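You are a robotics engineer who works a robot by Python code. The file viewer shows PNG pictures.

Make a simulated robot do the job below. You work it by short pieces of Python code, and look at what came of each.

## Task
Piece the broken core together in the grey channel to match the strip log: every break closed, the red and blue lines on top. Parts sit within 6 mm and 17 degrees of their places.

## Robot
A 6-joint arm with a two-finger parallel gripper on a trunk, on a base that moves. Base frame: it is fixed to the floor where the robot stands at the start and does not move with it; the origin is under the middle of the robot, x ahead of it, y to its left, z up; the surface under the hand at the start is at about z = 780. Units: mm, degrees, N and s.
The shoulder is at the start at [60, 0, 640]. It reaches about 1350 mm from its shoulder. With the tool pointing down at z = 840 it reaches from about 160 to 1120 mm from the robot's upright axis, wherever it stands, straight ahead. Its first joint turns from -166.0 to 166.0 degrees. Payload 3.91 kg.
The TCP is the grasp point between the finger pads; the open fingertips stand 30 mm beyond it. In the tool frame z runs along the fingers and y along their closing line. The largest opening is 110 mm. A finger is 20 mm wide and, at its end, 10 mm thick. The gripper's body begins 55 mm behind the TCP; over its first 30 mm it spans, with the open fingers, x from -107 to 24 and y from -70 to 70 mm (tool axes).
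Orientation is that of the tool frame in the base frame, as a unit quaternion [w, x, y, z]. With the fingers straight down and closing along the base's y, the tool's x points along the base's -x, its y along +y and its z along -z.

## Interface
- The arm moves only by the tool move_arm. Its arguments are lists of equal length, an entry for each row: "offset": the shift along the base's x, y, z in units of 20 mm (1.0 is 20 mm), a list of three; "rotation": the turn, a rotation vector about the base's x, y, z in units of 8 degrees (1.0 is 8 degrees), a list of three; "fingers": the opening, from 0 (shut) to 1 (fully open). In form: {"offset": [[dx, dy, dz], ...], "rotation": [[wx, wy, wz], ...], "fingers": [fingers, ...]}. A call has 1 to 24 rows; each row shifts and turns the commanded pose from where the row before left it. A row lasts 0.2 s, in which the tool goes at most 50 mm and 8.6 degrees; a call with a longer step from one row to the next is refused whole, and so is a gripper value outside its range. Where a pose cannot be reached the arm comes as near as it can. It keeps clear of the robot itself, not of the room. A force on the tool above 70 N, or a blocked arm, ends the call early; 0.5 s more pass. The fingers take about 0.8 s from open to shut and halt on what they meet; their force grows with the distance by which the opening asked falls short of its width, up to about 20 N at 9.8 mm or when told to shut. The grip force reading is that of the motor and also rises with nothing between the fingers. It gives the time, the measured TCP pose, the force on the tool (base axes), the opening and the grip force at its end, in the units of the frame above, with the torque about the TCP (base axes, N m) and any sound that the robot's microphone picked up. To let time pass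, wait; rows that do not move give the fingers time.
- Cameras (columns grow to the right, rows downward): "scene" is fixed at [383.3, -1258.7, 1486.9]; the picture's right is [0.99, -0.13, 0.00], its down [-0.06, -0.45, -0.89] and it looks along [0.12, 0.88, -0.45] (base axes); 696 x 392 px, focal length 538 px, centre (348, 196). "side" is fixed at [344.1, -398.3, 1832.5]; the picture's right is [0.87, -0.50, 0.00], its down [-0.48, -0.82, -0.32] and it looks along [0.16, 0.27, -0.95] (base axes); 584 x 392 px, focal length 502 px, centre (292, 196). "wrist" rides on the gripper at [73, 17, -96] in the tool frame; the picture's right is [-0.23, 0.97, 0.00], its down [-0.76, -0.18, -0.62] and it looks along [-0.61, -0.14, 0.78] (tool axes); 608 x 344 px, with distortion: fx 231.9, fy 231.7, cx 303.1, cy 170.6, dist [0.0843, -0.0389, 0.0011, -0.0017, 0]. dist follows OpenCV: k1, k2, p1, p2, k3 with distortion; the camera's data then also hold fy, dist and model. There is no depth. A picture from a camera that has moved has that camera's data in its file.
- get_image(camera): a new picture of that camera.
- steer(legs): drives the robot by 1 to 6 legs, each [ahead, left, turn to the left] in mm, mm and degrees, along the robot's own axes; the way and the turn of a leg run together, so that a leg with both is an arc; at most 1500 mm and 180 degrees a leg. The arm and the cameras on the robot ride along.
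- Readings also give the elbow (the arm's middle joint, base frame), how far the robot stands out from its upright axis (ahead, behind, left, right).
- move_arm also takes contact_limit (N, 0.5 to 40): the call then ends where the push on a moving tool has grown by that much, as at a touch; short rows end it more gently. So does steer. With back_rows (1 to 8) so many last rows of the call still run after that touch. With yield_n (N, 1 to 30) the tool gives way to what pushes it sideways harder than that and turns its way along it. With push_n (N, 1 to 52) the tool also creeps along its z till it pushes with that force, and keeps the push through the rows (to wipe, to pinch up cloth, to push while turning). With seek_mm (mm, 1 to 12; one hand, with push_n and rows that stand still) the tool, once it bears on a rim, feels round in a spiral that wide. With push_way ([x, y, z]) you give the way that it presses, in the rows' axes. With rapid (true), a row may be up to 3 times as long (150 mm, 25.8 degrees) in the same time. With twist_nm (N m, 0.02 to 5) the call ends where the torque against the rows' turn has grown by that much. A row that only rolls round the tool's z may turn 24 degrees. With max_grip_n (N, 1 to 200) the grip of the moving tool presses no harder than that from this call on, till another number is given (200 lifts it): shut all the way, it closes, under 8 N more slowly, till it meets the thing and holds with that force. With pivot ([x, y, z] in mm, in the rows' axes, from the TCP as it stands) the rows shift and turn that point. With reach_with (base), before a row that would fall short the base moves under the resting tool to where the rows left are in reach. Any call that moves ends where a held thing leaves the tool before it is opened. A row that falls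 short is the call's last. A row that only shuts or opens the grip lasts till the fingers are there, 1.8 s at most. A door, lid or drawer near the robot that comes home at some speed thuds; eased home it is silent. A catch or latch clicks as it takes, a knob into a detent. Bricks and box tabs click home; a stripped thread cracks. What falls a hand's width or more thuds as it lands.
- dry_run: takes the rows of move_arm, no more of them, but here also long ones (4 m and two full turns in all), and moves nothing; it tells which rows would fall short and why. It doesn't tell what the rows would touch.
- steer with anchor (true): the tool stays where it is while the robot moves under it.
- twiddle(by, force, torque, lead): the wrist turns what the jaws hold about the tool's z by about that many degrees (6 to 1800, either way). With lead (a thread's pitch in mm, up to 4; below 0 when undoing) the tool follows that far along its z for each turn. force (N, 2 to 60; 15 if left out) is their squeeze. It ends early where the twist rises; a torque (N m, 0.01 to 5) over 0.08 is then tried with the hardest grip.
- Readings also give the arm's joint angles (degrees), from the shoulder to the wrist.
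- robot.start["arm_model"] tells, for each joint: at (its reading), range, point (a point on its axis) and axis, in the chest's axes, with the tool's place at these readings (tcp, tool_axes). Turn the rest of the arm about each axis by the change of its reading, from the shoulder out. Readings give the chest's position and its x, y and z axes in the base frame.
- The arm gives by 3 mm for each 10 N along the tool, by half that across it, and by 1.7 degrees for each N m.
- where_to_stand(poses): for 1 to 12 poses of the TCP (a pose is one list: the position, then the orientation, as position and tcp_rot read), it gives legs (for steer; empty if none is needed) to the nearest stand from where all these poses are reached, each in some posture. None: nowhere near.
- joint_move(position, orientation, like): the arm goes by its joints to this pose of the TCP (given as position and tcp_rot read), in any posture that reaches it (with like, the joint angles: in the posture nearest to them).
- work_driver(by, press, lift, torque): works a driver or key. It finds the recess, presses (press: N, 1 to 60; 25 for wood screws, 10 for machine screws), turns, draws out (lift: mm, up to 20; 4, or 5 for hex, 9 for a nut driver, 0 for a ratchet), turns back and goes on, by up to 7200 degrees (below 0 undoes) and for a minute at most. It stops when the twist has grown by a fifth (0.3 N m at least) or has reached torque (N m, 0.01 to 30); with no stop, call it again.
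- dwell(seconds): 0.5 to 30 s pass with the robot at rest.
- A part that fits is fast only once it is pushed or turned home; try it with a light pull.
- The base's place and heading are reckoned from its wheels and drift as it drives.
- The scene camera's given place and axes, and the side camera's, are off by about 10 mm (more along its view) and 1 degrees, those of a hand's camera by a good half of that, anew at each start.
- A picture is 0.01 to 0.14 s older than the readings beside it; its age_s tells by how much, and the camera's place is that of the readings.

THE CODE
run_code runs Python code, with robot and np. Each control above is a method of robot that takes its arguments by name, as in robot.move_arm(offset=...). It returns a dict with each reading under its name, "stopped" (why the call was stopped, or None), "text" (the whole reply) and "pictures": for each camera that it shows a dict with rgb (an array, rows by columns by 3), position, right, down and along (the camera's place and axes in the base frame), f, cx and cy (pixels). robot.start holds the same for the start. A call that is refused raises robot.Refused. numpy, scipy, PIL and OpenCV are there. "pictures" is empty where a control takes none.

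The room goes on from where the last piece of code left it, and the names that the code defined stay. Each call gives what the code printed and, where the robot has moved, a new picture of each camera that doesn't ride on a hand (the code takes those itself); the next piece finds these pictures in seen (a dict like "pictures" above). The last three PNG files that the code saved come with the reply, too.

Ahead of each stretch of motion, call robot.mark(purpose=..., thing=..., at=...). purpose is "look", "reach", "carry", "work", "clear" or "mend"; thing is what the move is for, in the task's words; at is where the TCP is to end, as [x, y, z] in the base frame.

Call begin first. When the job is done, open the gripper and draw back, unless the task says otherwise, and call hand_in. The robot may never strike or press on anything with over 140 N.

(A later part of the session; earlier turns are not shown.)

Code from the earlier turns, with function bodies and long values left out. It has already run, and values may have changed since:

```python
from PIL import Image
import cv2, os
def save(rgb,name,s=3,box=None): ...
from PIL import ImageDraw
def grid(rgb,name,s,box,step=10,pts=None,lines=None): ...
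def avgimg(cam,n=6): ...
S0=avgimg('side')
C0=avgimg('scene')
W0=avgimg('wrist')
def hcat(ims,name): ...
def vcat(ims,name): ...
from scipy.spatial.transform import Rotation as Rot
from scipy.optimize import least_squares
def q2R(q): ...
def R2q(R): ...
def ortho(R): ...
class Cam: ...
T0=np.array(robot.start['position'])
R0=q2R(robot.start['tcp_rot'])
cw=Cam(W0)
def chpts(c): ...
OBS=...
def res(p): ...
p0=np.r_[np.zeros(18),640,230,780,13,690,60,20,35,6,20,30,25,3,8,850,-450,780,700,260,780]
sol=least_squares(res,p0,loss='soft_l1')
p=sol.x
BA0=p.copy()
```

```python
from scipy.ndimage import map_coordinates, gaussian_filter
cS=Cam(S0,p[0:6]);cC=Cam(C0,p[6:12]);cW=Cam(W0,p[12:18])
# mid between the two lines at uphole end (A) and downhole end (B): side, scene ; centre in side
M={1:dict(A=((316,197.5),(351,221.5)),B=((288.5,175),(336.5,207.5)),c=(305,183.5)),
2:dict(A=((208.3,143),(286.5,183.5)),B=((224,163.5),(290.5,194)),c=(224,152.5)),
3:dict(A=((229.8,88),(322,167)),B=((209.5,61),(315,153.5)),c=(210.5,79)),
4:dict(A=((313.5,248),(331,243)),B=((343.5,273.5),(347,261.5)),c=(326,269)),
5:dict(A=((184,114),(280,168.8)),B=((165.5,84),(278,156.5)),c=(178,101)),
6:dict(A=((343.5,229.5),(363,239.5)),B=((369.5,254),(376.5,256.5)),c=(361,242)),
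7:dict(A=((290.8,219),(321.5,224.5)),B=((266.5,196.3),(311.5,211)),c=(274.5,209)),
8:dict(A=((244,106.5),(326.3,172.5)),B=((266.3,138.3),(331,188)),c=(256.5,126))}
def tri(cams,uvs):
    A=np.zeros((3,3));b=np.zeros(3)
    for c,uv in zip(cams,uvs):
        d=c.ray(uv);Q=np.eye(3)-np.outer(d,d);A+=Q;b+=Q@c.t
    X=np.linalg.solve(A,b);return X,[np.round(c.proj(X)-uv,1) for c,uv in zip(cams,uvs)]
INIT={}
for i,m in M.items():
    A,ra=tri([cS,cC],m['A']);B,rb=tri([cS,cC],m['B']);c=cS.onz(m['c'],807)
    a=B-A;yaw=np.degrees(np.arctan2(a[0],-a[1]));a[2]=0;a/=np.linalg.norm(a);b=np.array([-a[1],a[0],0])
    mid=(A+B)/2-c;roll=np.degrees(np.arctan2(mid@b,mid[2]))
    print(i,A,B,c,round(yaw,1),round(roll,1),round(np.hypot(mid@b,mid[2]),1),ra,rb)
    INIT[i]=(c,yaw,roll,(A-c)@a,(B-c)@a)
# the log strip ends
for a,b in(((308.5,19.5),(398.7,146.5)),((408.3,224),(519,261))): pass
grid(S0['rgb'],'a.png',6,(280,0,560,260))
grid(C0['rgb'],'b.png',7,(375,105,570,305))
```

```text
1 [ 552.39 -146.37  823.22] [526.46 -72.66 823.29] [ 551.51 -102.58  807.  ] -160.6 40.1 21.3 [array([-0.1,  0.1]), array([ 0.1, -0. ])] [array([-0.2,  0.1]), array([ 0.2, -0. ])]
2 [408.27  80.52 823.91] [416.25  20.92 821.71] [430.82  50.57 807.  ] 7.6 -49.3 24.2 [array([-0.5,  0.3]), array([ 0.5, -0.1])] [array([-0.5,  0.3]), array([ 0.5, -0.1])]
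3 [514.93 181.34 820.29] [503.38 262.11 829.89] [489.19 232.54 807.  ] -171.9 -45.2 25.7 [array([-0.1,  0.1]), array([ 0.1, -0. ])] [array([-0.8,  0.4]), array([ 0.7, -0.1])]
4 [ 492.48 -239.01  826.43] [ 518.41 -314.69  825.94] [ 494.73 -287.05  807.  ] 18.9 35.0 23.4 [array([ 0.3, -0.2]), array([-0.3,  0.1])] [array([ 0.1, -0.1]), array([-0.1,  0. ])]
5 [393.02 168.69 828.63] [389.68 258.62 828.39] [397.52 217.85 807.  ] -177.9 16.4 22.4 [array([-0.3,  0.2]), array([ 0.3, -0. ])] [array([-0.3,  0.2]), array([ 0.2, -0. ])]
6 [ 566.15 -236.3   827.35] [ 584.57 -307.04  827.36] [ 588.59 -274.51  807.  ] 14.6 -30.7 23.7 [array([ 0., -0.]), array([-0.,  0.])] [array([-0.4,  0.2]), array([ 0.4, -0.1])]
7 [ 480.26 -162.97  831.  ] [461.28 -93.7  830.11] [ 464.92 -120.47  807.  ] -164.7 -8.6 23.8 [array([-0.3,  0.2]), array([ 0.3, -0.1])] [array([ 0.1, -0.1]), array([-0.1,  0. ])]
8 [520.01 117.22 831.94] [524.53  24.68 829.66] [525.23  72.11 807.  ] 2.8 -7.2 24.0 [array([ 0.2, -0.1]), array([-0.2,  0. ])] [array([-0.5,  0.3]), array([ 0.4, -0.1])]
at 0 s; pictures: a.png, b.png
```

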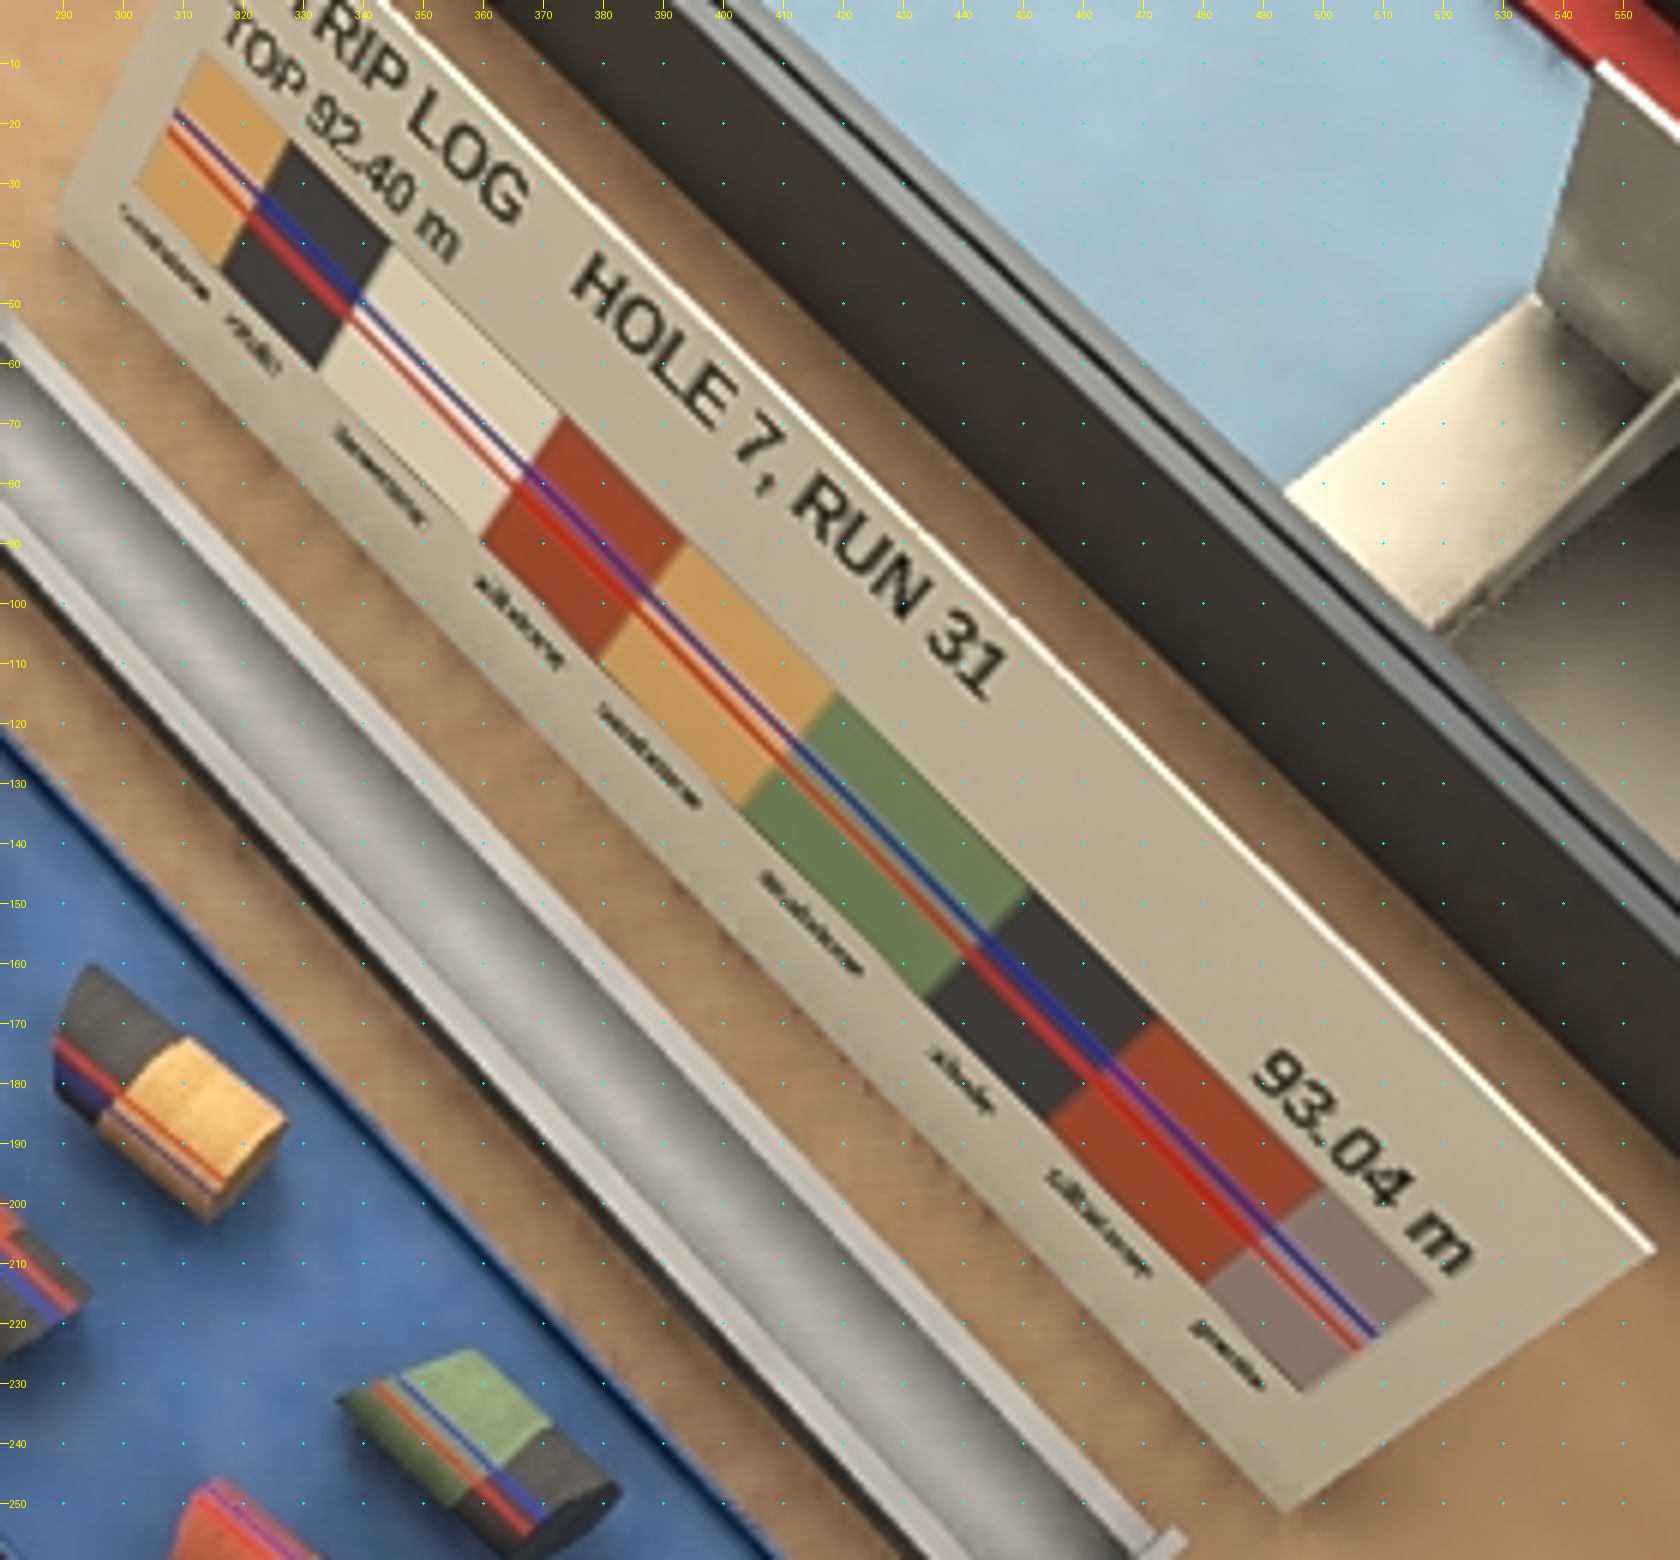

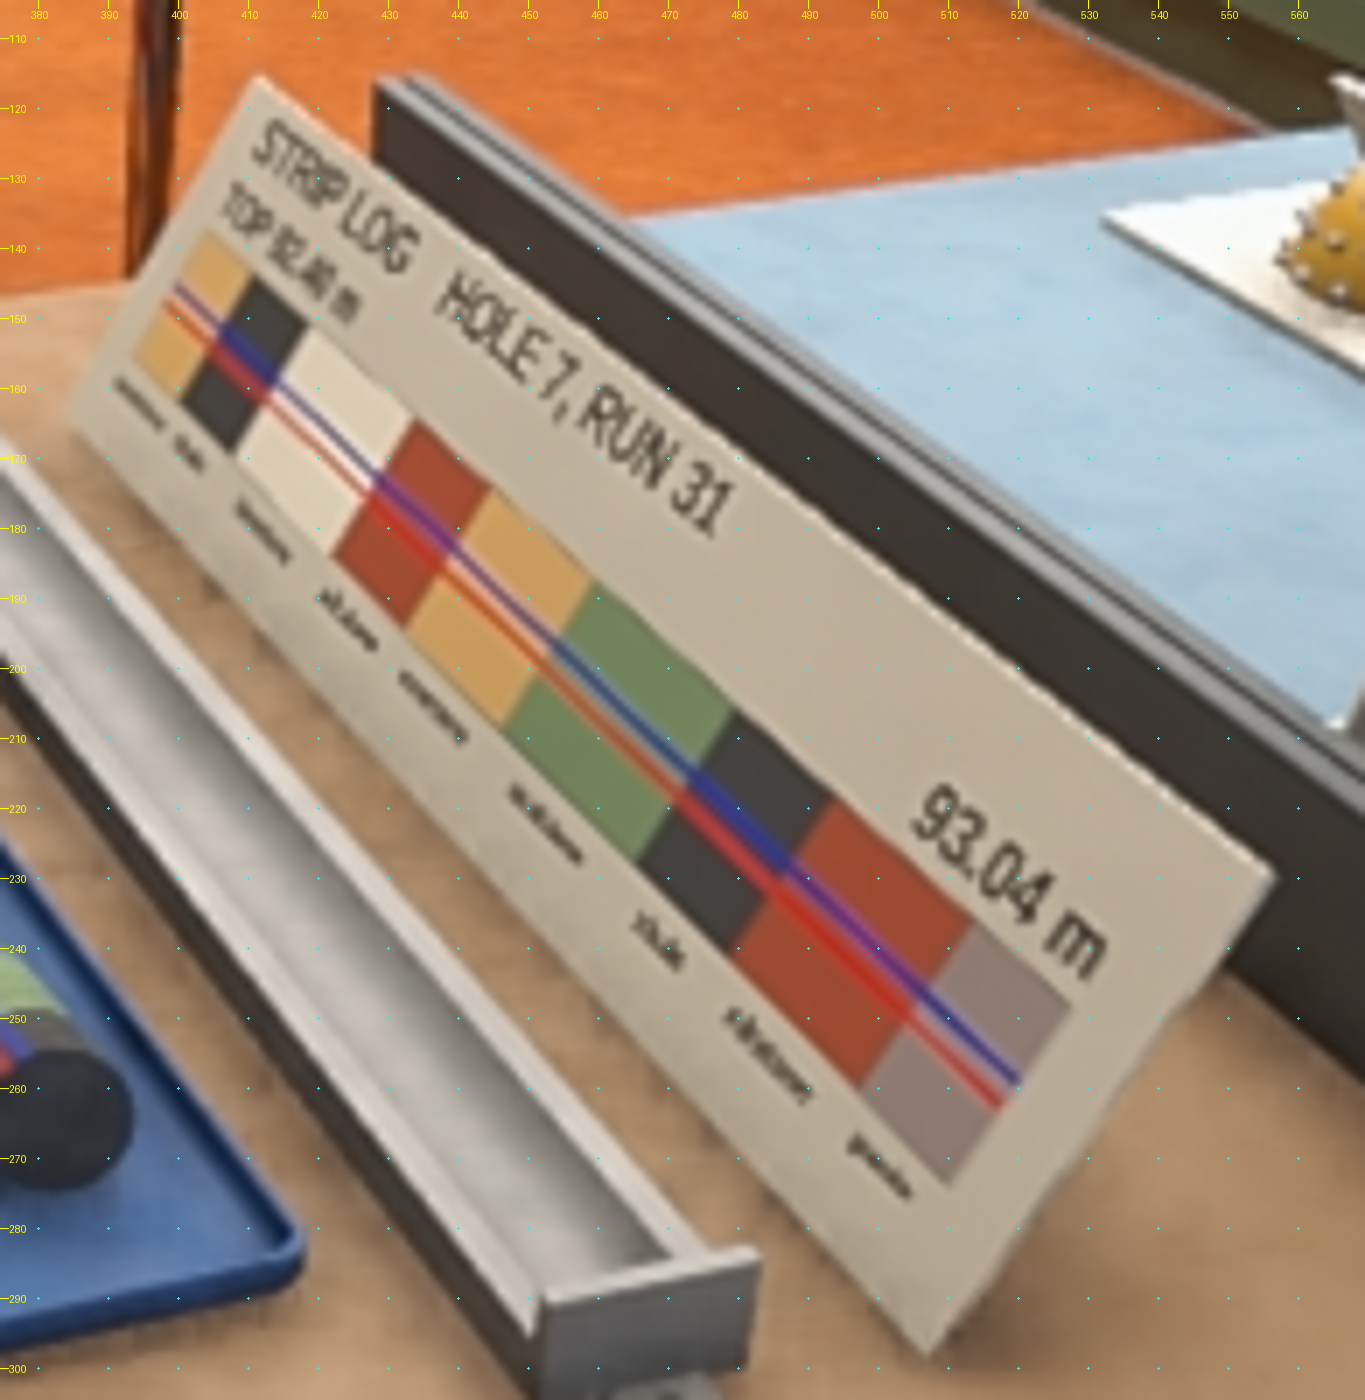

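```python
lib=r'''
def frame(pose):
    x,y,z,yaw,roll,pitch=pose
    ya=np.radians(yaw);pi_=np.radians(pitch);r=np.radians(roll)
    a=np.array([np.sin(ya)*np.cos(pi_),-np.cos(ya)*np.cos(pi_),np.sin(pi_)]);b=np.array([np.cos(ya),np.sin(ya),0]);u=np.cross(a,b)
    return np.array([x,y,z]),np.array([a,b*np.cos(r)-u*np.sin(r),u*np.cos(r)+b*np.sin(r)]).T
def unframe(c,E):
    a=E[:,0];yaw=np.arctan2(a[0],-a[1]);b=np.array([np.cos(yaw),np.sin(yaw),0]);u=np.cross(a,b)
    return np.r_[c,np.degrees([yaw,np.arctan2(E[:,2]@b,E[:,2]@u),np.arcsin(a[2])])]
def planes(G,i):
    L=G['L%d'%i][0]
    return np.r_[-L/2,G['br%d'%(i-1)]],np.r_[L/2,G['br%d'%i]],G['cb%d'%i]
# kinds: 0 rimA 1 rimB 2 colour 3,4 silhouettes 5 blue 6 red
def ploc(G,i,cl,kind,t):
    R,dl=G['R'];A,B,Cb=planes(G,i)
    rho=np.hypot(cl[1],cl[2]);t0=np.arctan2(cl[1],cl[2]);da=np.arccos(min(R/rho,1))
    th=np.select([kind<3,kind==3,kind==4,kind==5],[t,t0+da,t0-da,np.radians(dl)],-np.radians(dl))
    w=R*np.sin(th);h=R*np.cos(th)
    sa=A[0]+A[1]*w+A[2]*h;sb=B[0]+B[1]*w+B[2]*h;sc=Cb[0]+Cb[1]*w+Cb[2]*h
    s=np.select([kind==0,kind==1,kind==2],[sa,sb,sc],sa+(sb-sa)*t)
    return np.stack([s,w,h],-1)
def pproj(G,i,pose,cam,kind,t):
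    c,E=frame(pose);cl=(cam.t-c)@E
    return cam.proj(c+ploc(G,i,cl,kind,t)@E.T)
def hits(G,i,pose,o,X,grow=1.5):
    c,E=frame(pose);ol=(o-c)@E;d=(X-o)@E;R=G['R'][0]+grow;A,B,_=planes(G,i)
    a=d[:,1]**2+d[:,2]**2;b=d[:,1]*ol[1]+d[:,2]*ol[2];cc=ol[1]**2+ol[2]**2-R*R
    D=b*b-a*cc;ok=D>0;sq=np.sqrt(np.maximum(D,0));lo=(-b-sq)/a;hi=(-b+sq)/a
    for Pn,sg in((A,-1),(B,1)):
        n=sg*np.array([1,-Pn[1],-Pn[2]]);f0=ol@n-sg*Pn[0]-grow;dn=d@n;tt=-f0/np.where(abs(dn)<1e-9,1e-9,dn)
        hi=np.where(dn>0,np.minimum(hi,tt),hi);lo=np.where(dn<0,np.maximum(lo,tt),lo)
    return ok&(lo<hi)&(lo<1)&(hi>0)
def samples(G,i,pose,cam,nr=48,nl=12,lim=0.25):
    th=np.arange(nr)*2*np.pi/nr;tl=(np.arange(nl)+1)/(nl+1)
    kind=np.r_[np.repeat([0,1,2],nr),np.repeat([3,4,5,6],nl)];t=np.r_[th,th,th,tl,tl,tl,tl]
    c,E=frame(pose);cl=(cam.t-c)@E;X=ploc(G,i,cl,kind,t);v=cl-X;v/=np.linalg.norm(v,axis=1,keepdims=True)
    R=G['R'][0];A,B,_=planes(G,i)
    cs=(v[:,1]*X[:,1]+v[:,2]*X[:,2])/R/np.hypot(v[:,1],v[:,2])
    nA=-np.array([1,-A[1],-A[2]]);nB=np.array([1,-B[1],-B[2]]);fA=v@nA/np.linalg.norm(nA);fB=v@nB/np.linalg.norm(nB)
    vis=np.select([kind==0,kind==1,kind==2,kind<5],[(cs>0)|(fA>0),(cs>0)|(fB>0),cs>lim,True],cs>lim)
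    return kind[vis],t[vis],(c+X@E.T)[vis]
def getcam(G,v):
    d=G[v['cam']]
    if v.get('jit'): d=d+G[v['jit']]
    return Cam(v['pic'],d)
def feat(pic):
    if 'F' not in pic:
        rgb=np.asarray(pic['rgb'],np.float32)
        Y=rgb@np.array([.299,.587,.114],np.float32)
        pic['F']=np.stack([gaussian_filter(c,0.5) for c in(Y,(rgb[...,2]-Y)*0.8,(rgb[...,0]-Y)*1.0)],-1)
    return pic['F']
def search(pic,uv,n,kind,rng):
    F=feat(pic);ds=np.arange(-rng-2,rng+2.01,0.25)
    Q=uv[:,None,:]+n[:,None,:]*ds[None,:,None]
    V=np.stack([map_coordinates(F[...,k],[Q[...,1],Q[...,0]],order=3,mode='nearest') for k in range(3)],-1)
    g=np.linalg.norm(np.gradient(V,0.25,axis=1),axis=-1)
    for kk,wv in((5,np.array([-.5,1,0])),(6,np.array([-.25,0,1]))):
        m=kind==kk
        if m.any():
            r=V[m]@wv;g[m]=np.maximum(r-(np.roll(r,8,1)+np.roll(r,-8,1))/2,0)
    wgt=np.exp(-0.5*(ds/(rng*0.8))**2)
    pk=(g>=np.roll(g,1,1))&(g>np.roll(g,-1,1))&(abs(ds)<=rng)
    sc=np.where(pk,g*wgt,0);j=np.clip(sc.argmax(1),1,len(ds)-2);ar=np.arange(len(j))
    a,b,c=g[ar,j-1],g[ar,j],g[ar,j+1];off=ds[j]+0.25*np.clip(0.5*(a-c)/np.minimum(a-2*b+c,-1e-6),-1,1)
    return uv+n*off[:,None],sc.max(1)
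def chframe(G):
    c=G['ch'];a=np.array([np.sin(np.radians(c[3])),-np.cos(np.radians(c[3])),0]);return c[:3],a,np.array([-a[1],a[0],0])
CHE=[('Tron','Bron',40),('Trof','Brof',40),('Trif','Brif',40),('Trin','Brin',20),('Tin','Tif',6),('Ton','Tof',6),('Bin','Bif',6),('Bon','Bof',6),('Ttn','Ttf',3),('Btn','Btf',3)]
def chsamp(G,eps=0):
    D=chpts(G['ch']);return np.concatenate([D[a]+(D[b]-D[a])*((np.arange(n)+1)/(n+1)+eps)[:,None] for a,b,n in CHE])
def usable(v,uv):
    H,W=v['pic']['rgb'].shape[:2];ok=(uv[:,0]>3)&(uv[:,0]<W-4)&(uv[:,1]>3)&(uv[:,1]<H-4)
    if v.get('mask') is not None:
        q=np.round(uv).astype(int);ok&=~v['mask'][np.clip(q[:,1],0,H-1),np.clip(q[:,0],0,W-1)]
    return ok
def infront(cam,X):
    Xc=(X-cam.t)@cam.R;return Xc[:,2]>0.5*np.linalg.norm(Xc,axis=1)
def measure(G,v,rng):
    cam=getcam(G,v);out=[]
    def nrm(uv,uv2):
        d=uv2-uv;d/=np.maximum(np.linalg.norm(d,axis=1,keepdims=True),1e-9);return np.stack([-d[:,1],d[:,0]],1)
    for i,pk in v['pieces'].items():
        kind,t,X=samples(G,i,G[pk],cam);uv=cam.proj(X);ok=usable(v,uv)&infront(cam,X)
        for j,pj in v['pieces'].items():
            if j!=i: ok&=~hits(G,j,G[pj],cam.t,X)
        o,a,b=chframe(G)
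        if abs((G[pk][:3]-o)@b)<20: ok&=X[:,2]>o[2]+G['ch'][6]+1
        if ok.sum()<4: continue
        kind,t,uv=kind[ok],t[ok],uv[ok];n=nrm(uv,pproj(G,i,G[pk],cam,kind,t+1e-3))
        q,sc=search(v['pic'],uv,n,kind,rng);ok=sc>3
        if ok.sum(): out.append((i,pk,kind[ok],t[ok],q[ok],n[ok],np.minimum(sc[ok]/15,1)))
    if v.get('ch',True):
        X=chsamp(G);uv=cam.proj(X);ok=usable(v,uv)&infront(cam,X)
        for j,pj in v['pieces'].items(): ok&=~hits(G,j,G[pj],cam.t,X,4)
        idx=np.where(ok)[0]
        if len(idx):
            n=nrm(uv[idx],cam.proj(chsamp(G,1e-4))[idx]);q,sc=search(v['pic'],uv[idx],n,np.zeros(len(idx)),rng);ok=sc>3
            out.append((0,None,None,idx[ok],q[ok],n[ok],np.minimum(sc[ok]/15,1)))
    v['m']=out
def vres(G,v,m,cam):
    i,pk,kind,t,q,n,w=m
    uv=pproj(G,i,G[pk],cam,kind,t) if i else cam.proj(chsamp(G)[t])
    return ((uv-q)*n).sum(1)*w/v.get('sig',0.6)
def fit(G,views,free,rngs=(3,2,1.5),extra=None,verbose=True):
    off={};n=0
    for k in free: G[k]=np.array(G[k],float);off[k]=n;n+=len(G[k])
    for rng in rngs:
        blocks=[]
        for v in views:
            measure(G,v,rng*v.get('rs',1));ck=[v['cam'],v.get('jit')]
            for m in v['m']:
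                i=m[0];deps=ck+([m[1],'R','L%d'%i,'br%d'%i,'br%d'%(i-1),'cb%d'%i] if i else['ch'])
                blocks.append((lambda v=v,m=m:vres(G,v,m,getcam(G,v)),deps,True))
            if v.get('pts'):
                def f(v=v):
                    D=chpts(G['ch']);D['bB']=G['bd'][:3];D['bT']=G['bd'][3:];cam=getcam(G,v)
                    return np.concatenate([(cam.proj(D[k])-uv)/0.5 for k,uv in v['pts'].items()])
                blocks.append((f,ck+['ch','bd'],True))
        for k in free:
            if k in PRI: blocks.append((lambda k=k:(G[k]-PRI[k][0])/PRI[k][1],[k],False))
        for f,deps in list(LINKS.values())+(extra or []): blocks.append((f,deps,False))
        for it in range(4):
            H=np.eye(n)*1e-6;g=np.zeros(n);rr=[]
            for f,deps,rob in blocks:
                deps=[k for k in deps if k in off]
                if not deps: continue
                r=np.atleast_1d(f());J=[];ix=[]
                for k in deps:
                    for j in range(len(G[k])):
                        G[k][j]+=1e-4;J.append((f()-r)/1e-4);G[k][j]-=1e-4;ix.append(off[k]+j)
                J=np.array(J).reshape(len(ix),-1);w=1/(1+(r/(0.6*rng))**2) if rob else np.ones(len(r))
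                H[np.ix_(ix,ix)]+=(J*w)@J.T;g[ix]+=(J*w)@r
                if rob: rr.append(r)
            dx=-np.linalg.solve(H,g)
            for k in free: G[k]+=dx[off[k]:off[k]+len(G[k])]
        rr=np.concatenate(rr)
    if verbose: print('fit n',len(rr),'median',np.median(abs(rr)).round(2))
    sd=np.sqrt(np.diag(np.linalg.inv(H)))
    return {k:sd[off[k]:off[k]+len(G[k])] for k in free}
def overlay(G,v,name,s,box=None,meas=False):
    H,W=v['pic']['rgb'].shape[:2];box=box or(0,0,W,H)
    im=grid(v['pic']['rgb'],None,s,box,0);d=ImageDraw.Draw(im);cam=getcam(G,v)
    def dots(uv,col,r=0.8):
        for p in uv:
            x=(p[0]+.5-box[0])*s;y=(p[1]+.5-box[1])*s
            if abs(x)<5000 and abs(y)<5000: d.ellipse([x-r,y-r,x+r,y+r],fill=col)
    for i,pk in v['pieces'].items():
        kind,t,X=samples(G,i,G[pk],cam,60,16,0);ok=infront(cam,X)
        for j,pj in v['pieces'].items():
            if j!=i: ok&=~hits(G,j,G[pj],cam.t,X,-1)
        uv=cam.proj(X);dots(uv[ok&usable(v,uv)],(0,255,0))
    X=chsamp(G);dots(cam.proj(X[infront(cam,X)]),(255,0,255),1.2)
    if meas:
        for m in v['m']: dots(m[4],(255,255,0))
    if name: im.save(name)
    return im
'''
exec(lib)
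G=dict(cS=BA0[:6].copy(),cC=BA0[6:12].copy(),cW=BA0[12:18].copy(),ch=BA0[18:32].copy(),bd=BA0[32:].copy(),R=np.array([24.5,9.]),zt=np.array([807.]))
sg=np.array([7,7,12,.7,.7,.7])
PRI=dict(cS=(np.zeros(6),sg),cC=(np.zeros(6),sg),cW=(np.zeros(6),sg*.55),ch=(np.r_[BA0[18:20],780,BA0[21:32]],np.r_[50,50,4,5,30,np.ones(9)*3]))
LINKS={}
for i in range(9): G['br%d'%i]=np.zeros(2);PRI['br%d'%i]=(np.zeros(2),np.ones(2)*(0.01 if i in(0,8) else 0.6))
for i,(c,yaw,roll,sa,sb) in INIT.items():
    G['L%d'%i]=np.array([80.]);G['cb%d'%i]=np.zeros(3);G['t%d'%i]=np.r_[c,yaw,roll,0]
    PRI['cb%d'%i]=(np.zeros(3),np.array([20,.3,.3]))
    LINKS['t%d'%i]=(lambda i=i:np.array([(G['t%d'%i][2]-G['zt'][0])/0.3,G['t%d'%i][5]/0.2]),['t%d'%i,'zt'])
# hand-picked rim points for a start: piece: view: kind: points
HP={1:{'S':{0:[(327.3,186),(314,203.3),(319,193),(322,195)],1:[(294.5,160),(290,167),(288.3,173),(288.7,181)],2:[(310.5,172.3),(303,177.5),(296,186.5)]},
 'C':{0:[(358,217.3),(365.3,224),(355,234.7),(348.3,227)],1:[(343,201.7),(336,210)]},'W':{1:[(94,104),(110,104),(128,116.5),(110,117.5)],0:[(69,129),(78,139.5),(92,143)],2:[(86,119),(96,128),(109,131)]}},
2:{'S':{0:[(217,131.3),(211,135.5),(207.3,145)],1:[(243.5,161),(232,160.8),(221.7,167),(230,169.8),(241,166.5)],2:[(230.5,145),(221,147.5),(213.5,155.5)]},
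 'C':{1:[(297,192.3),(307,200),(299,207.7),(289,200)]},'W':{0:[(130,1),(143,15),(157,29.5)],1:[(91,20),(96,41),(110,52.3)],2:[(110,12),(120,30),(136,39.7)]}},
3:{'S':{0:[(220,86.3),(231,91),(220,98.5),(209.3,93)],1:[(189.3,65.8),(198,61.3),(208,60.3)],2:[(199.5,78),(205,70.5),(213,67.7)]},
 'C':{0:[(314,163.5),(323,171),(315,178),(306.3,171)]},'W':{1:[(290,3.7),(294,18),(289,44),(283,44),(283,24)],0:[(231.5,28),(230,45),(233,65.5)],2:[(258.3,17),(263,33),(269.5,52)]}},
4:{'S':{0:[(316,245.7),(310,251.5),(307.3,264)],1:[(344,270),(342,283),(338,294.3)],2:[(331.5,259),(323,265.5),(315.7,274)]},
 'C':{1:[(345.5,261.5),(349.3,267),(338,284),(335,276),(338.5,266.5)],0:[(327,242),(319.5,250)],2:[(334,251.3),(326,254),(322.7,261)]},'W':{0:[(14.5,109),(5,112),(6,102)]}},
5:{'S':{0:[(192.7,105),(186,111),(181,124.5),(189,117)],1:[(158.5,87.5),(166,83.5),(178,84)],2:[(188.5,98.3),(179,99),(170,107)]},
 'C':{0:[(284,167.7),(290,172),(280,182.3),(274.5,177)],1:[(273,160),(280,156.3),(286,158.5)]}},
6:{'S':{0:[(335.5,233),(346,228.3),(358,224.2)],1:[(381,246.3),(372,251),(365,259.5),(375,257),(383,248.5)],2:[(371,236.5),(363,243.5),(354.5,250.7)]},
 'C':{1:[(383,254.3),(393.3,264),(382,274.5),(371,265)]},'W':{0:[(47,131.3),(63,146),(51,158.5),(34,143)],2:[(22,158),(31,164.5),(42,165.5)]}},
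7:{'S':{0:[(295,214.7),(286,222),(277.5,227.3)],1:[(268,189.3),(259,196),(254.5,206),(263,201)],2:[(283.5,204),(275,209),(267,217.3)]},
 'C':{0:[(320,225),(328,230),(317,239.3),(308.5,233.5)],1:[(311,210.8),(300,220)]},'W':{1:[(54,46.3),(81.5,64),(62,76),(35,59)],0:[(14.5,80),(24,95),(39,99.7)],2:[(25,69),(36,84),(53,89.7)]}},
8:{'S':{0:[(250,103.3),(242.5,108),(239.3,117)],1:[(274.5,136.7),(265,139),(258,147.5),(268,146.5)],2:[(262.5,119.5),(253,122),(245.7,129)]},
 'C':{1:[(331,188),(339.7,195),(331,203.3),(322,196)]},'W':{0:[(181.5,63.7),(193,77),(205,89.7)],1:[(137.5,81),(143,96),(155,104.7)],2:[(166,70),(169,86),(179.5,97.5)]}}}
cams={'S':cS,'C':cC,'W':cW}
th=np.linspace(0,2*np.pi,721)
for i in range(1,9):
    c,yaw,roll,_,_=INIT[i]
    def setp(x):
        G['t%d'%i]=np.r_[x[0],x[1],806.5,x[2],x[3],0];G['L%d'%i]=x[4:5];G['br%d'%(i-1)]=x[5:7];G['br%d'%i]=x[7:9];G['cb%d'%i]=x[9:12];G['R'][0]=x[12]
    def f(x):
        setp(x);r=[]
        for vn,ks in HP[i].items():
            for k,pts in ks.items():
                uv=pproj(G,i,G['t%d'%i],cams[vn],np.full(len(th),k),th)
                for q in pts:
                    j=np.linalg.norm(uv[:-1]-q,axis=1).argmin();d=uv[j+1]-uv[j];d/=np.linalg.norm(d);e=uv[j]-q;r.append(e[0]*d[1]-e[1]*d[0])
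        for k,e in((0,'A'),(1,'B')):
            for cam,q in zip((cS,cC),M[i][e]): r+=list(pproj(G,i,G['t%d'%i],cam,np.array([k]),np.zeros(1))[0]-q)
        return np.r_[r,x[5:9]*.3,x[10:12]]
    s=least_squares(f,np.r_[c[:2],yaw,roll,80,np.zeros(7),24.5],diff_step=None,x_scale=[1,1,1,1,1,.05,.05,.05,.05,1,.05,.05,1]);setp(s.x)
    print(i,s.x,np.sqrt((s.fun**2).mean()).round(2))
```

```text
1 [ 555.48 -102.83 -161.67   46.19   80.2    -0.02   -0.03   -0.45   -0.07   10.26    0.06   -0.03   24.04] 0.2
2 [430.21  47.97   7.35 -47.54  68.74  -0.55  -0.11   0.31  -0.34  -6.57   0.09  -0.03  23.5 ] 0.34
3 [ 489.56  234.85 -174.89  -54.     91.96    0.34   -0.34    0.     -0.56    7.14    0.16    0.04   23.81] 0.47
4 [ 495.28 -290.76   18.42   37.3    76.5     0.04   -0.57   -0.32   -0.39  -11.43    0.12    0.06   23.69] 0.32
5 [ 397.32  220.89 -178.03   14.53   92.32   -0.63   -0.3     0.47   -0.36   -7.34    0.18   -0.2    23.42] 0.23
6 [ 587.61 -272.     14.59  -29.19   77.89    0.48   -0.06    0.05   -0.26    7.05    0.09   -0.02   23.99] 0.29
7 [ 462.44 -120.24 -164.08  -14.74   74.31    0.09   -0.33   -0.32   -0.46   -4.35    0.12   -0.16   23.79] 0.23
8 [522.48  66.22   2.64   0.32  84.06  -0.32  -0.48  -0.01  -0.01  -7.52   0.07  -0.02  23.62] 0.29
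at 0 s; pictures: none, as the robot has not moved
```

```python
for i,b in enumerate([(0,0),(-.5,-.1),(.32,-.34),(0,-.56),(-.5,-.35),(.47,-.2),(.07,-.3),(-.32,-.47),(0,0)]): G['br%d'%i]=np.array(b,float)
G['R']=np.array([23.8,9.])
def polymask(polys,grow=4):
    m=np.zeros((344,608),np.uint8)
    for p_ in polys: cv2.fillPoly(m,[np.round(np.array(p_)).astype(np.int32)],1)
    return cv2.dilate(m,np.ones((2*grow+1,2*grow+1),np.uint8))>0
BODY=[(45,343),(57,320),(106,247),(114,240),(145,238),(485,187),(490,180),(540,177),(562,205),(590,247),(585,266),(572,277),(607,305),(607,343)]
FL=[(213,140),(200,142),(185,166),(170,174),(122,240),(196,240),(227,164)]
FR=[(397,98),(416,95),(434,115),(453,116),(525,182),(440,198),(396,130)]
MOPEN=polymask([BODY,FL,FR])
tray={i:'t%d'%i for i in range(1,9)}
V=[dict(pic=S0,cam='cS',pieces=dict(tray),pts=OBS['side']),dict(pic=C0,cam='cC',pieces=dict(tray),pts=OBS['scene']),dict(pic=W0,cam='cW',pieces=dict(tray),pts=OBS['w0'],mask=MOPEN,rs=1.3)]
import time;t=time.time()
sd=fit(G,V,list(G.keys()),(2,1.5,1.2));print(time.time()-t)
for k in G: print(k,G[k],sd[k])
overlay(G,V[0],'a.png',5,(145,40,400,300));overlay(G,V[1],'b.png',7,(260,145,420,295));overlay(G,V[2],'c.png',5,(0,0,320,235));
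```

```text
fit n 3490 median 0.18
5.571667194366455
cS [ -3.42  -0.53 -16.74  -0.57   0.27  -0.37] [3.91 3.91 6.39 0.15 0.16 0.21]
cC [ 5.91  2.47 12.03 -0.76  0.43  0.51] [5.19 3.35 8.66 0.07 0.2  0.16]
cW [-0.86 -0.68 -0.35  0.05 -0.16  0.2 ] [3.53 3.22 4.02 0.14 0.15 0.17]
ch [638.07 220.52 779.86   9.49 650.95  68.84  21.63  38.16   7.75  22.59  34.86  27.79   2.38   6.68] [4.1  3.57 3.15 0.22 3.76 0.45 0.8  0.8  0.33 0.18 0.86 0.41 0.89 1.59]
bd [ 830.44 -432.7   784.71  716.26  257.1   782.5 ] [4.44 4.77 3.54 4.42 3.86 3.55]
R [23.7   9.11] [0.14 0.16]
zt [806.39] [3.11]
br0 [ 0. -0.] [0.01 0.01]
br1 [-0.45 -0.1 ] [0.01 0.01]
br2 [ 0.31 -0.35] [0.01 0.01]
br3 [-0.04 -0.54] [0.01 0.01]
br4 [-0.51 -0.25] [0.01 0.01]
br5 [ 0.49 -0.05] [0.01 0.02]
br6 [ 0.09 -0.3 ] [0.01 0.01]
br7 [-0.29 -0.46] [0.01 0.01]
br8 [0. 0.] [0.01 0.01]
L1 [81.61] [0.57]
cb1 [ 9.65  0.12 -0.  ] [0.89 0.03 0.04]
t1 [ 555.23 -103.58  806.38 -161.21   44.98   -0.02] [3.74 3.46 3.11 0.28 0.53 0.16]
L2 [69.61] [0.51]
cb2 [-6.81  0.1  -0.03] [0.95 0.04 0.04]
t2 [430.43  47.73 806.42   6.85 -45.86   0.02] [3.84 3.27 3.12 0.3  0.56 0.17]
L3 [90.8] [0.61]
cb3 [7.53 0.14 0.03] [0.8  0.04 0.02]
t3 [ 490.23  234.38  806.38 -175.14  -58.78    0.08] [4.03 3.46 3.12 0.28 0.99 0.18]
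L4 [74.95] [0.64]
cb4 [-9.12  0.11  0.02] [0.96 0.04 0.04]
t4 [ 495.36 -290.2   806.45   18.82   30.28   -0.07] [3.73 3.85 3.12 0.34 0.82 0.18]
L5 [84.95] [0.78]
cb5 [-7.41  0.1  -0.03] [1.69 0.03 0.09]
t5 [ 397.62  216.79  806.42 -178.03   14.82    0.05] [4.07 3.42 3.13 0.34 0.7  0.19]
L6 [77.81] [0.58]
cb6 [ 8.49  0.12 -0.  ] [0.87 0.02 0.04]
t6 [ 587.9  -272.47  806.39   14.77  -30.59   -0.12] [3.76 3.86 3.11 0.28 0.47 0.16]
L7 [74.63] [0.54]
cb7 [-7.07  0.12  0.01] [0.99 0.02 0.05]
t7 [ 462.95 -121.28  806.31 -164.17  -15.07   -0.  ] [3.73 3.43 3.12 0.27 0.41 0.16]
L8 [83.76] [0.57]
cb8 [-7.71  0.12 -0.03] [1.07 0.02 0.05]
t8 [522.92  65.55 806.38   2.78  -0.44  -0.07] [3.83 3.32 3.11 0.28 0.46 0.16]
at 0 s; pictures: a.png, b.png, c.png
```

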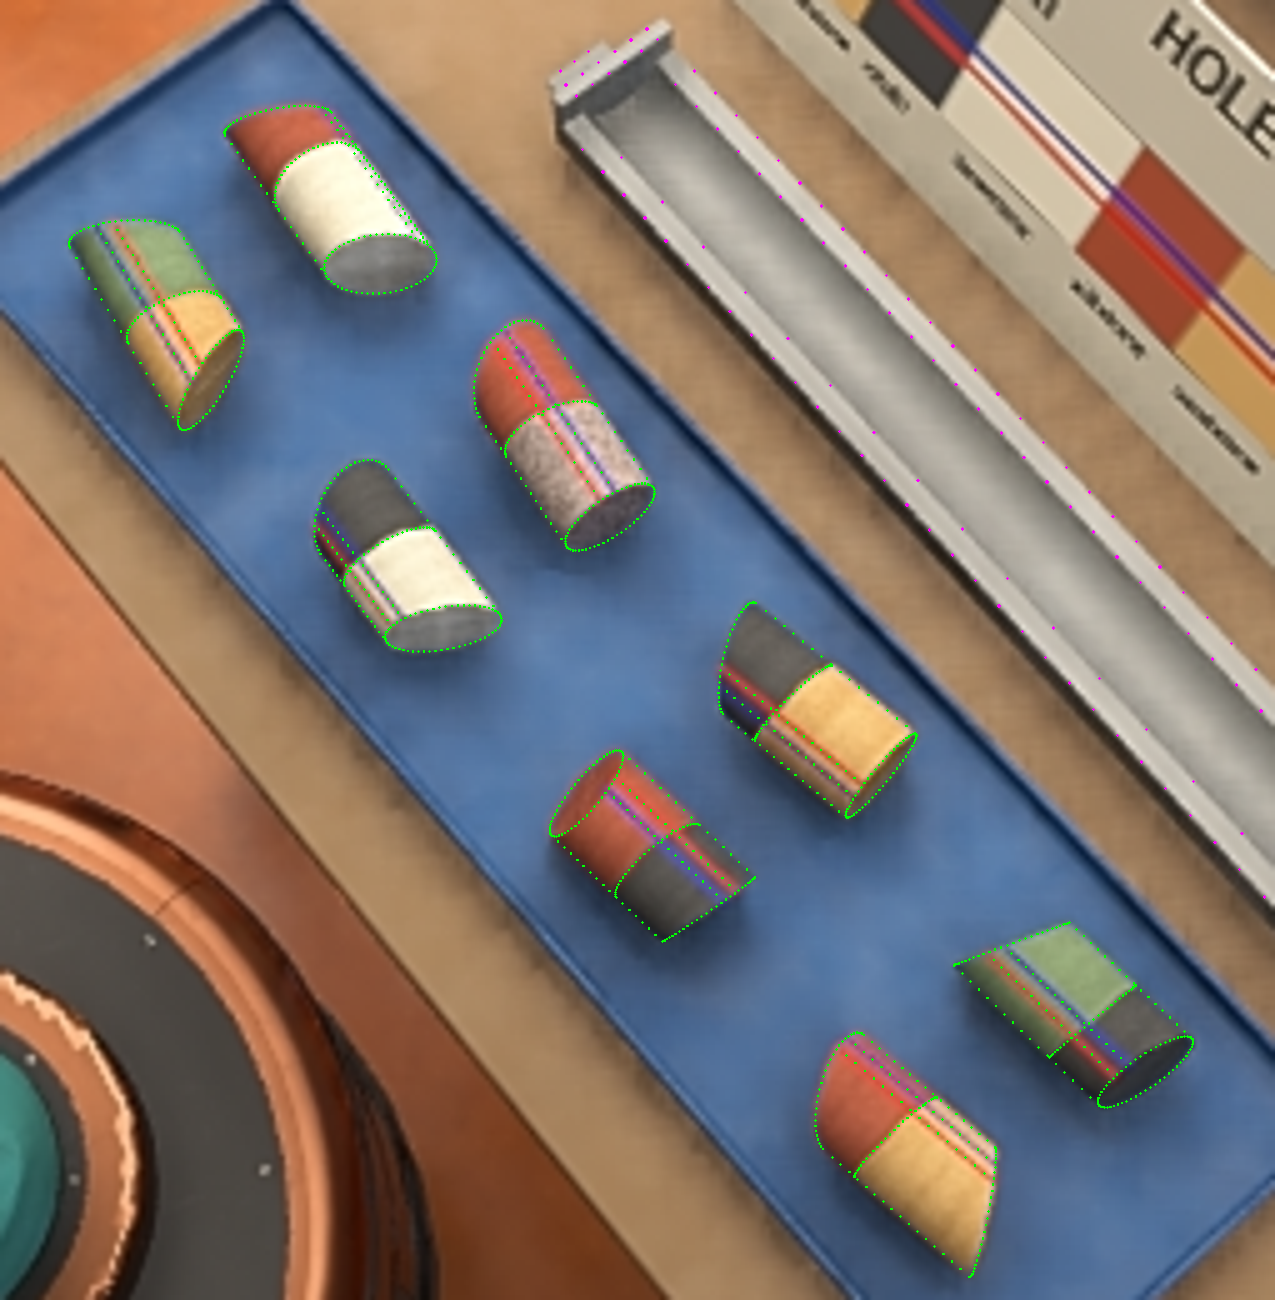

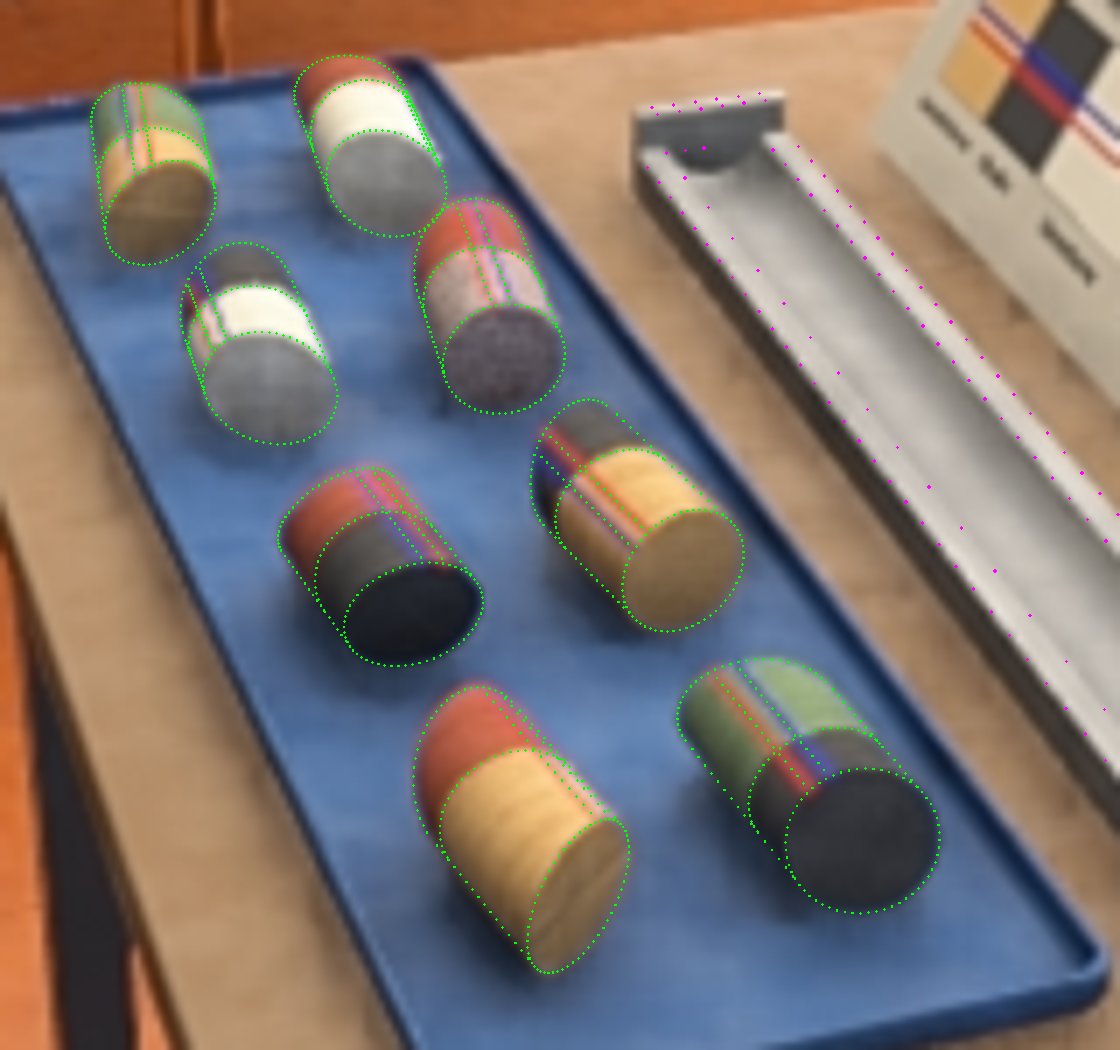

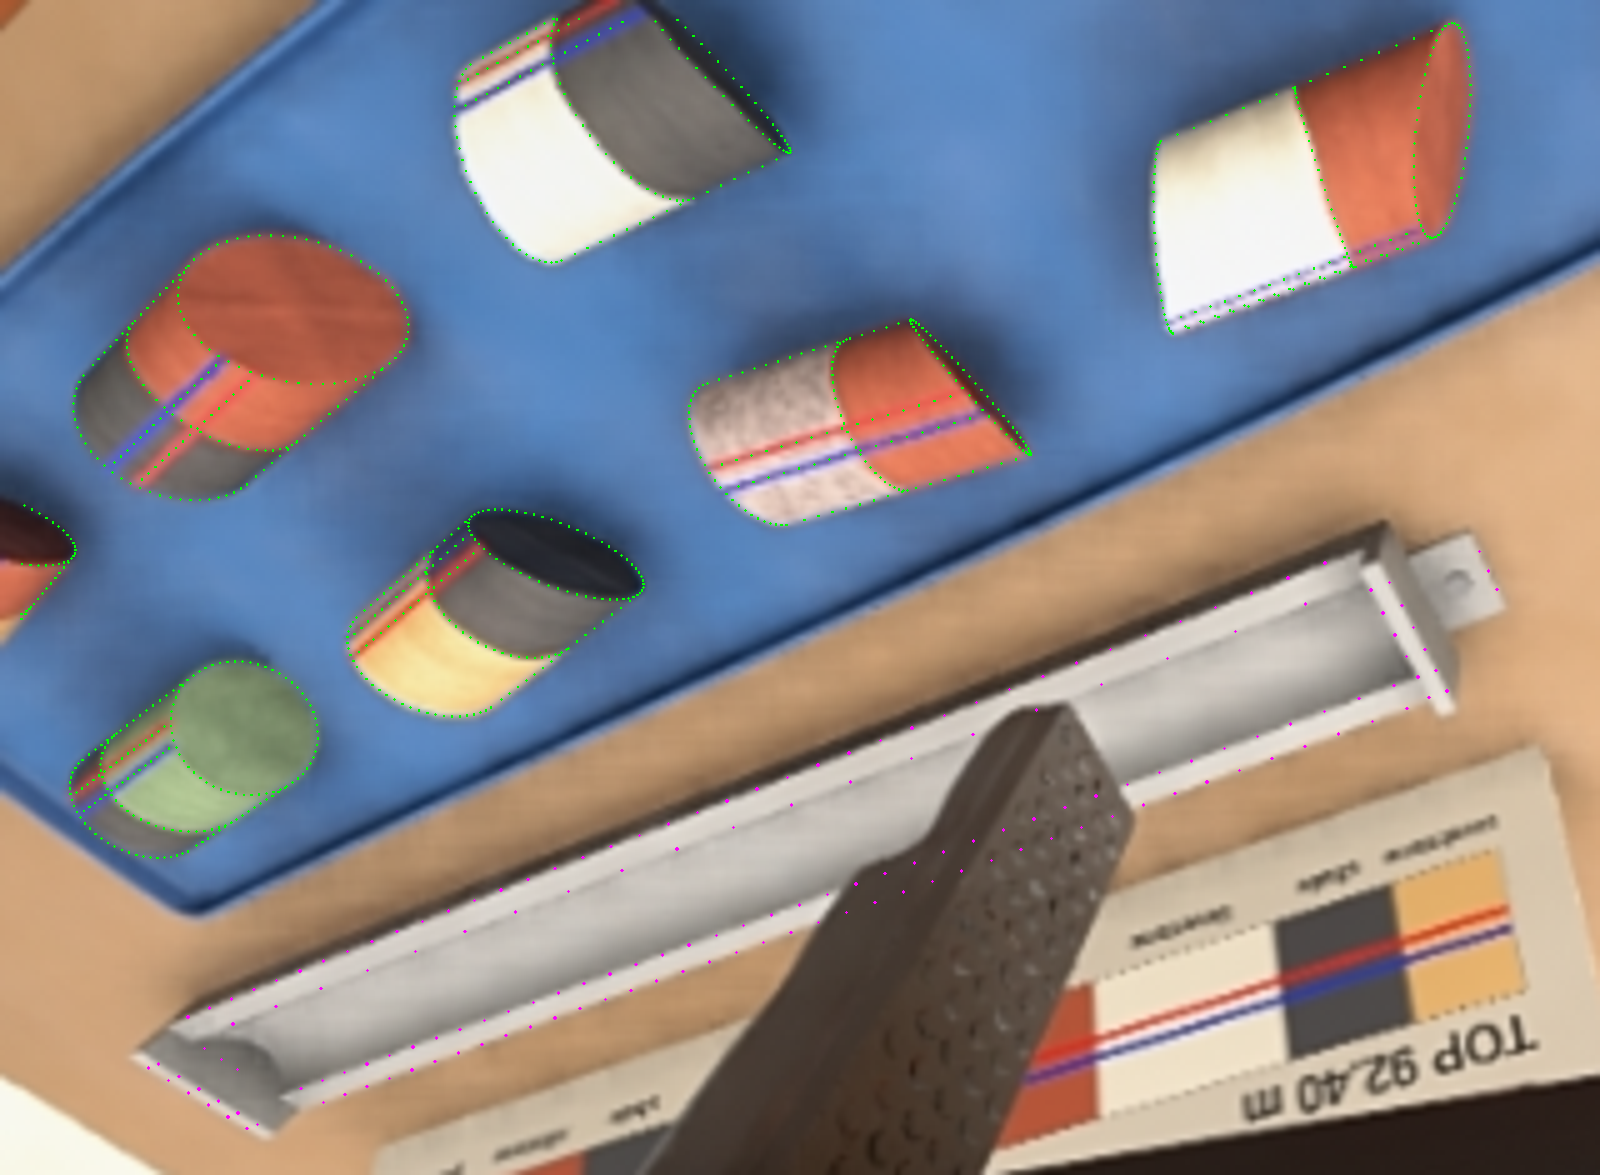

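```python
cS=Cam(S0,G['cS']);cC=Cam(C0,G['cC']);cW=Cam(W0,G['cW'])
o,a,b=chframe(G)
for nm,us in dict(top=[(307.9,19.2),(398.6,146.3),(301.6,183.2)],bot=[(507.7,223.5),(518.8,261.2)],bdtop=[(555.5,208),(556.5,229.7)]).items():
    X,r=tri([cS,cC,cW][:len(us)],us);print(nm,(X-o)@a,(X-o)@b,X[2],r)
print(sum(G['L%d'%i][0] for i in range(1,9)))
pts=[cW.proj(T0+R0@np.array([x,y,z])) for x in(10,-10) for y in(-55,55,-65,65) for z in (30,0)]
hcat([grid(W0['rgb'],None,8,(150,125,245,250),5,pts),grid(W0['rgb'],None,8,(385,80,490,205),5,pts)],'a.png')
grid(C0['rgb'],'b.png',10,(270,0,380,85))
for uv in[(57,320),(106,249),(510,187),(585,258),(540,179),(560,205),(590,247)]:
    d=R0.T@cW.ray(uv);t=R0.T@(cW.t-T0);print(uv,t+d*(24-t[0])/d[0])
```

```text
top 4.707197271841636 118.54871110202205 849.0770350517023 [array([0.1, 0.2]), array([ 0. , -0.1]), array([ 0.1, -0. ])]
bot 646.4606647053164 118.7837141437239 848.4910682676068 [array([-0.1,  0. ]), array([ 0.1, -0. ])]
bdtop 676.4724965499942 169.6701402390457 931.3191923144727 [array([-0.,  0.]), array([ 0., -0.])]
638.0990283475079
(57, 320) [ 24.   -57.   -72.79]
(106, 249) [ 24.   -57.87 -52.96]
(510, 187) [ 24.    56.13 -53.35]
(585, 258) [ 24.    56.86 -72.45]
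(540, 179) [ 24.    63.26 -52.26]
(560, 205) [ 24.    61.5  -60.39]
(590, 247) [ 24.    59.25 -70.55]
at 0 s; pictures: a.png, b.png
```

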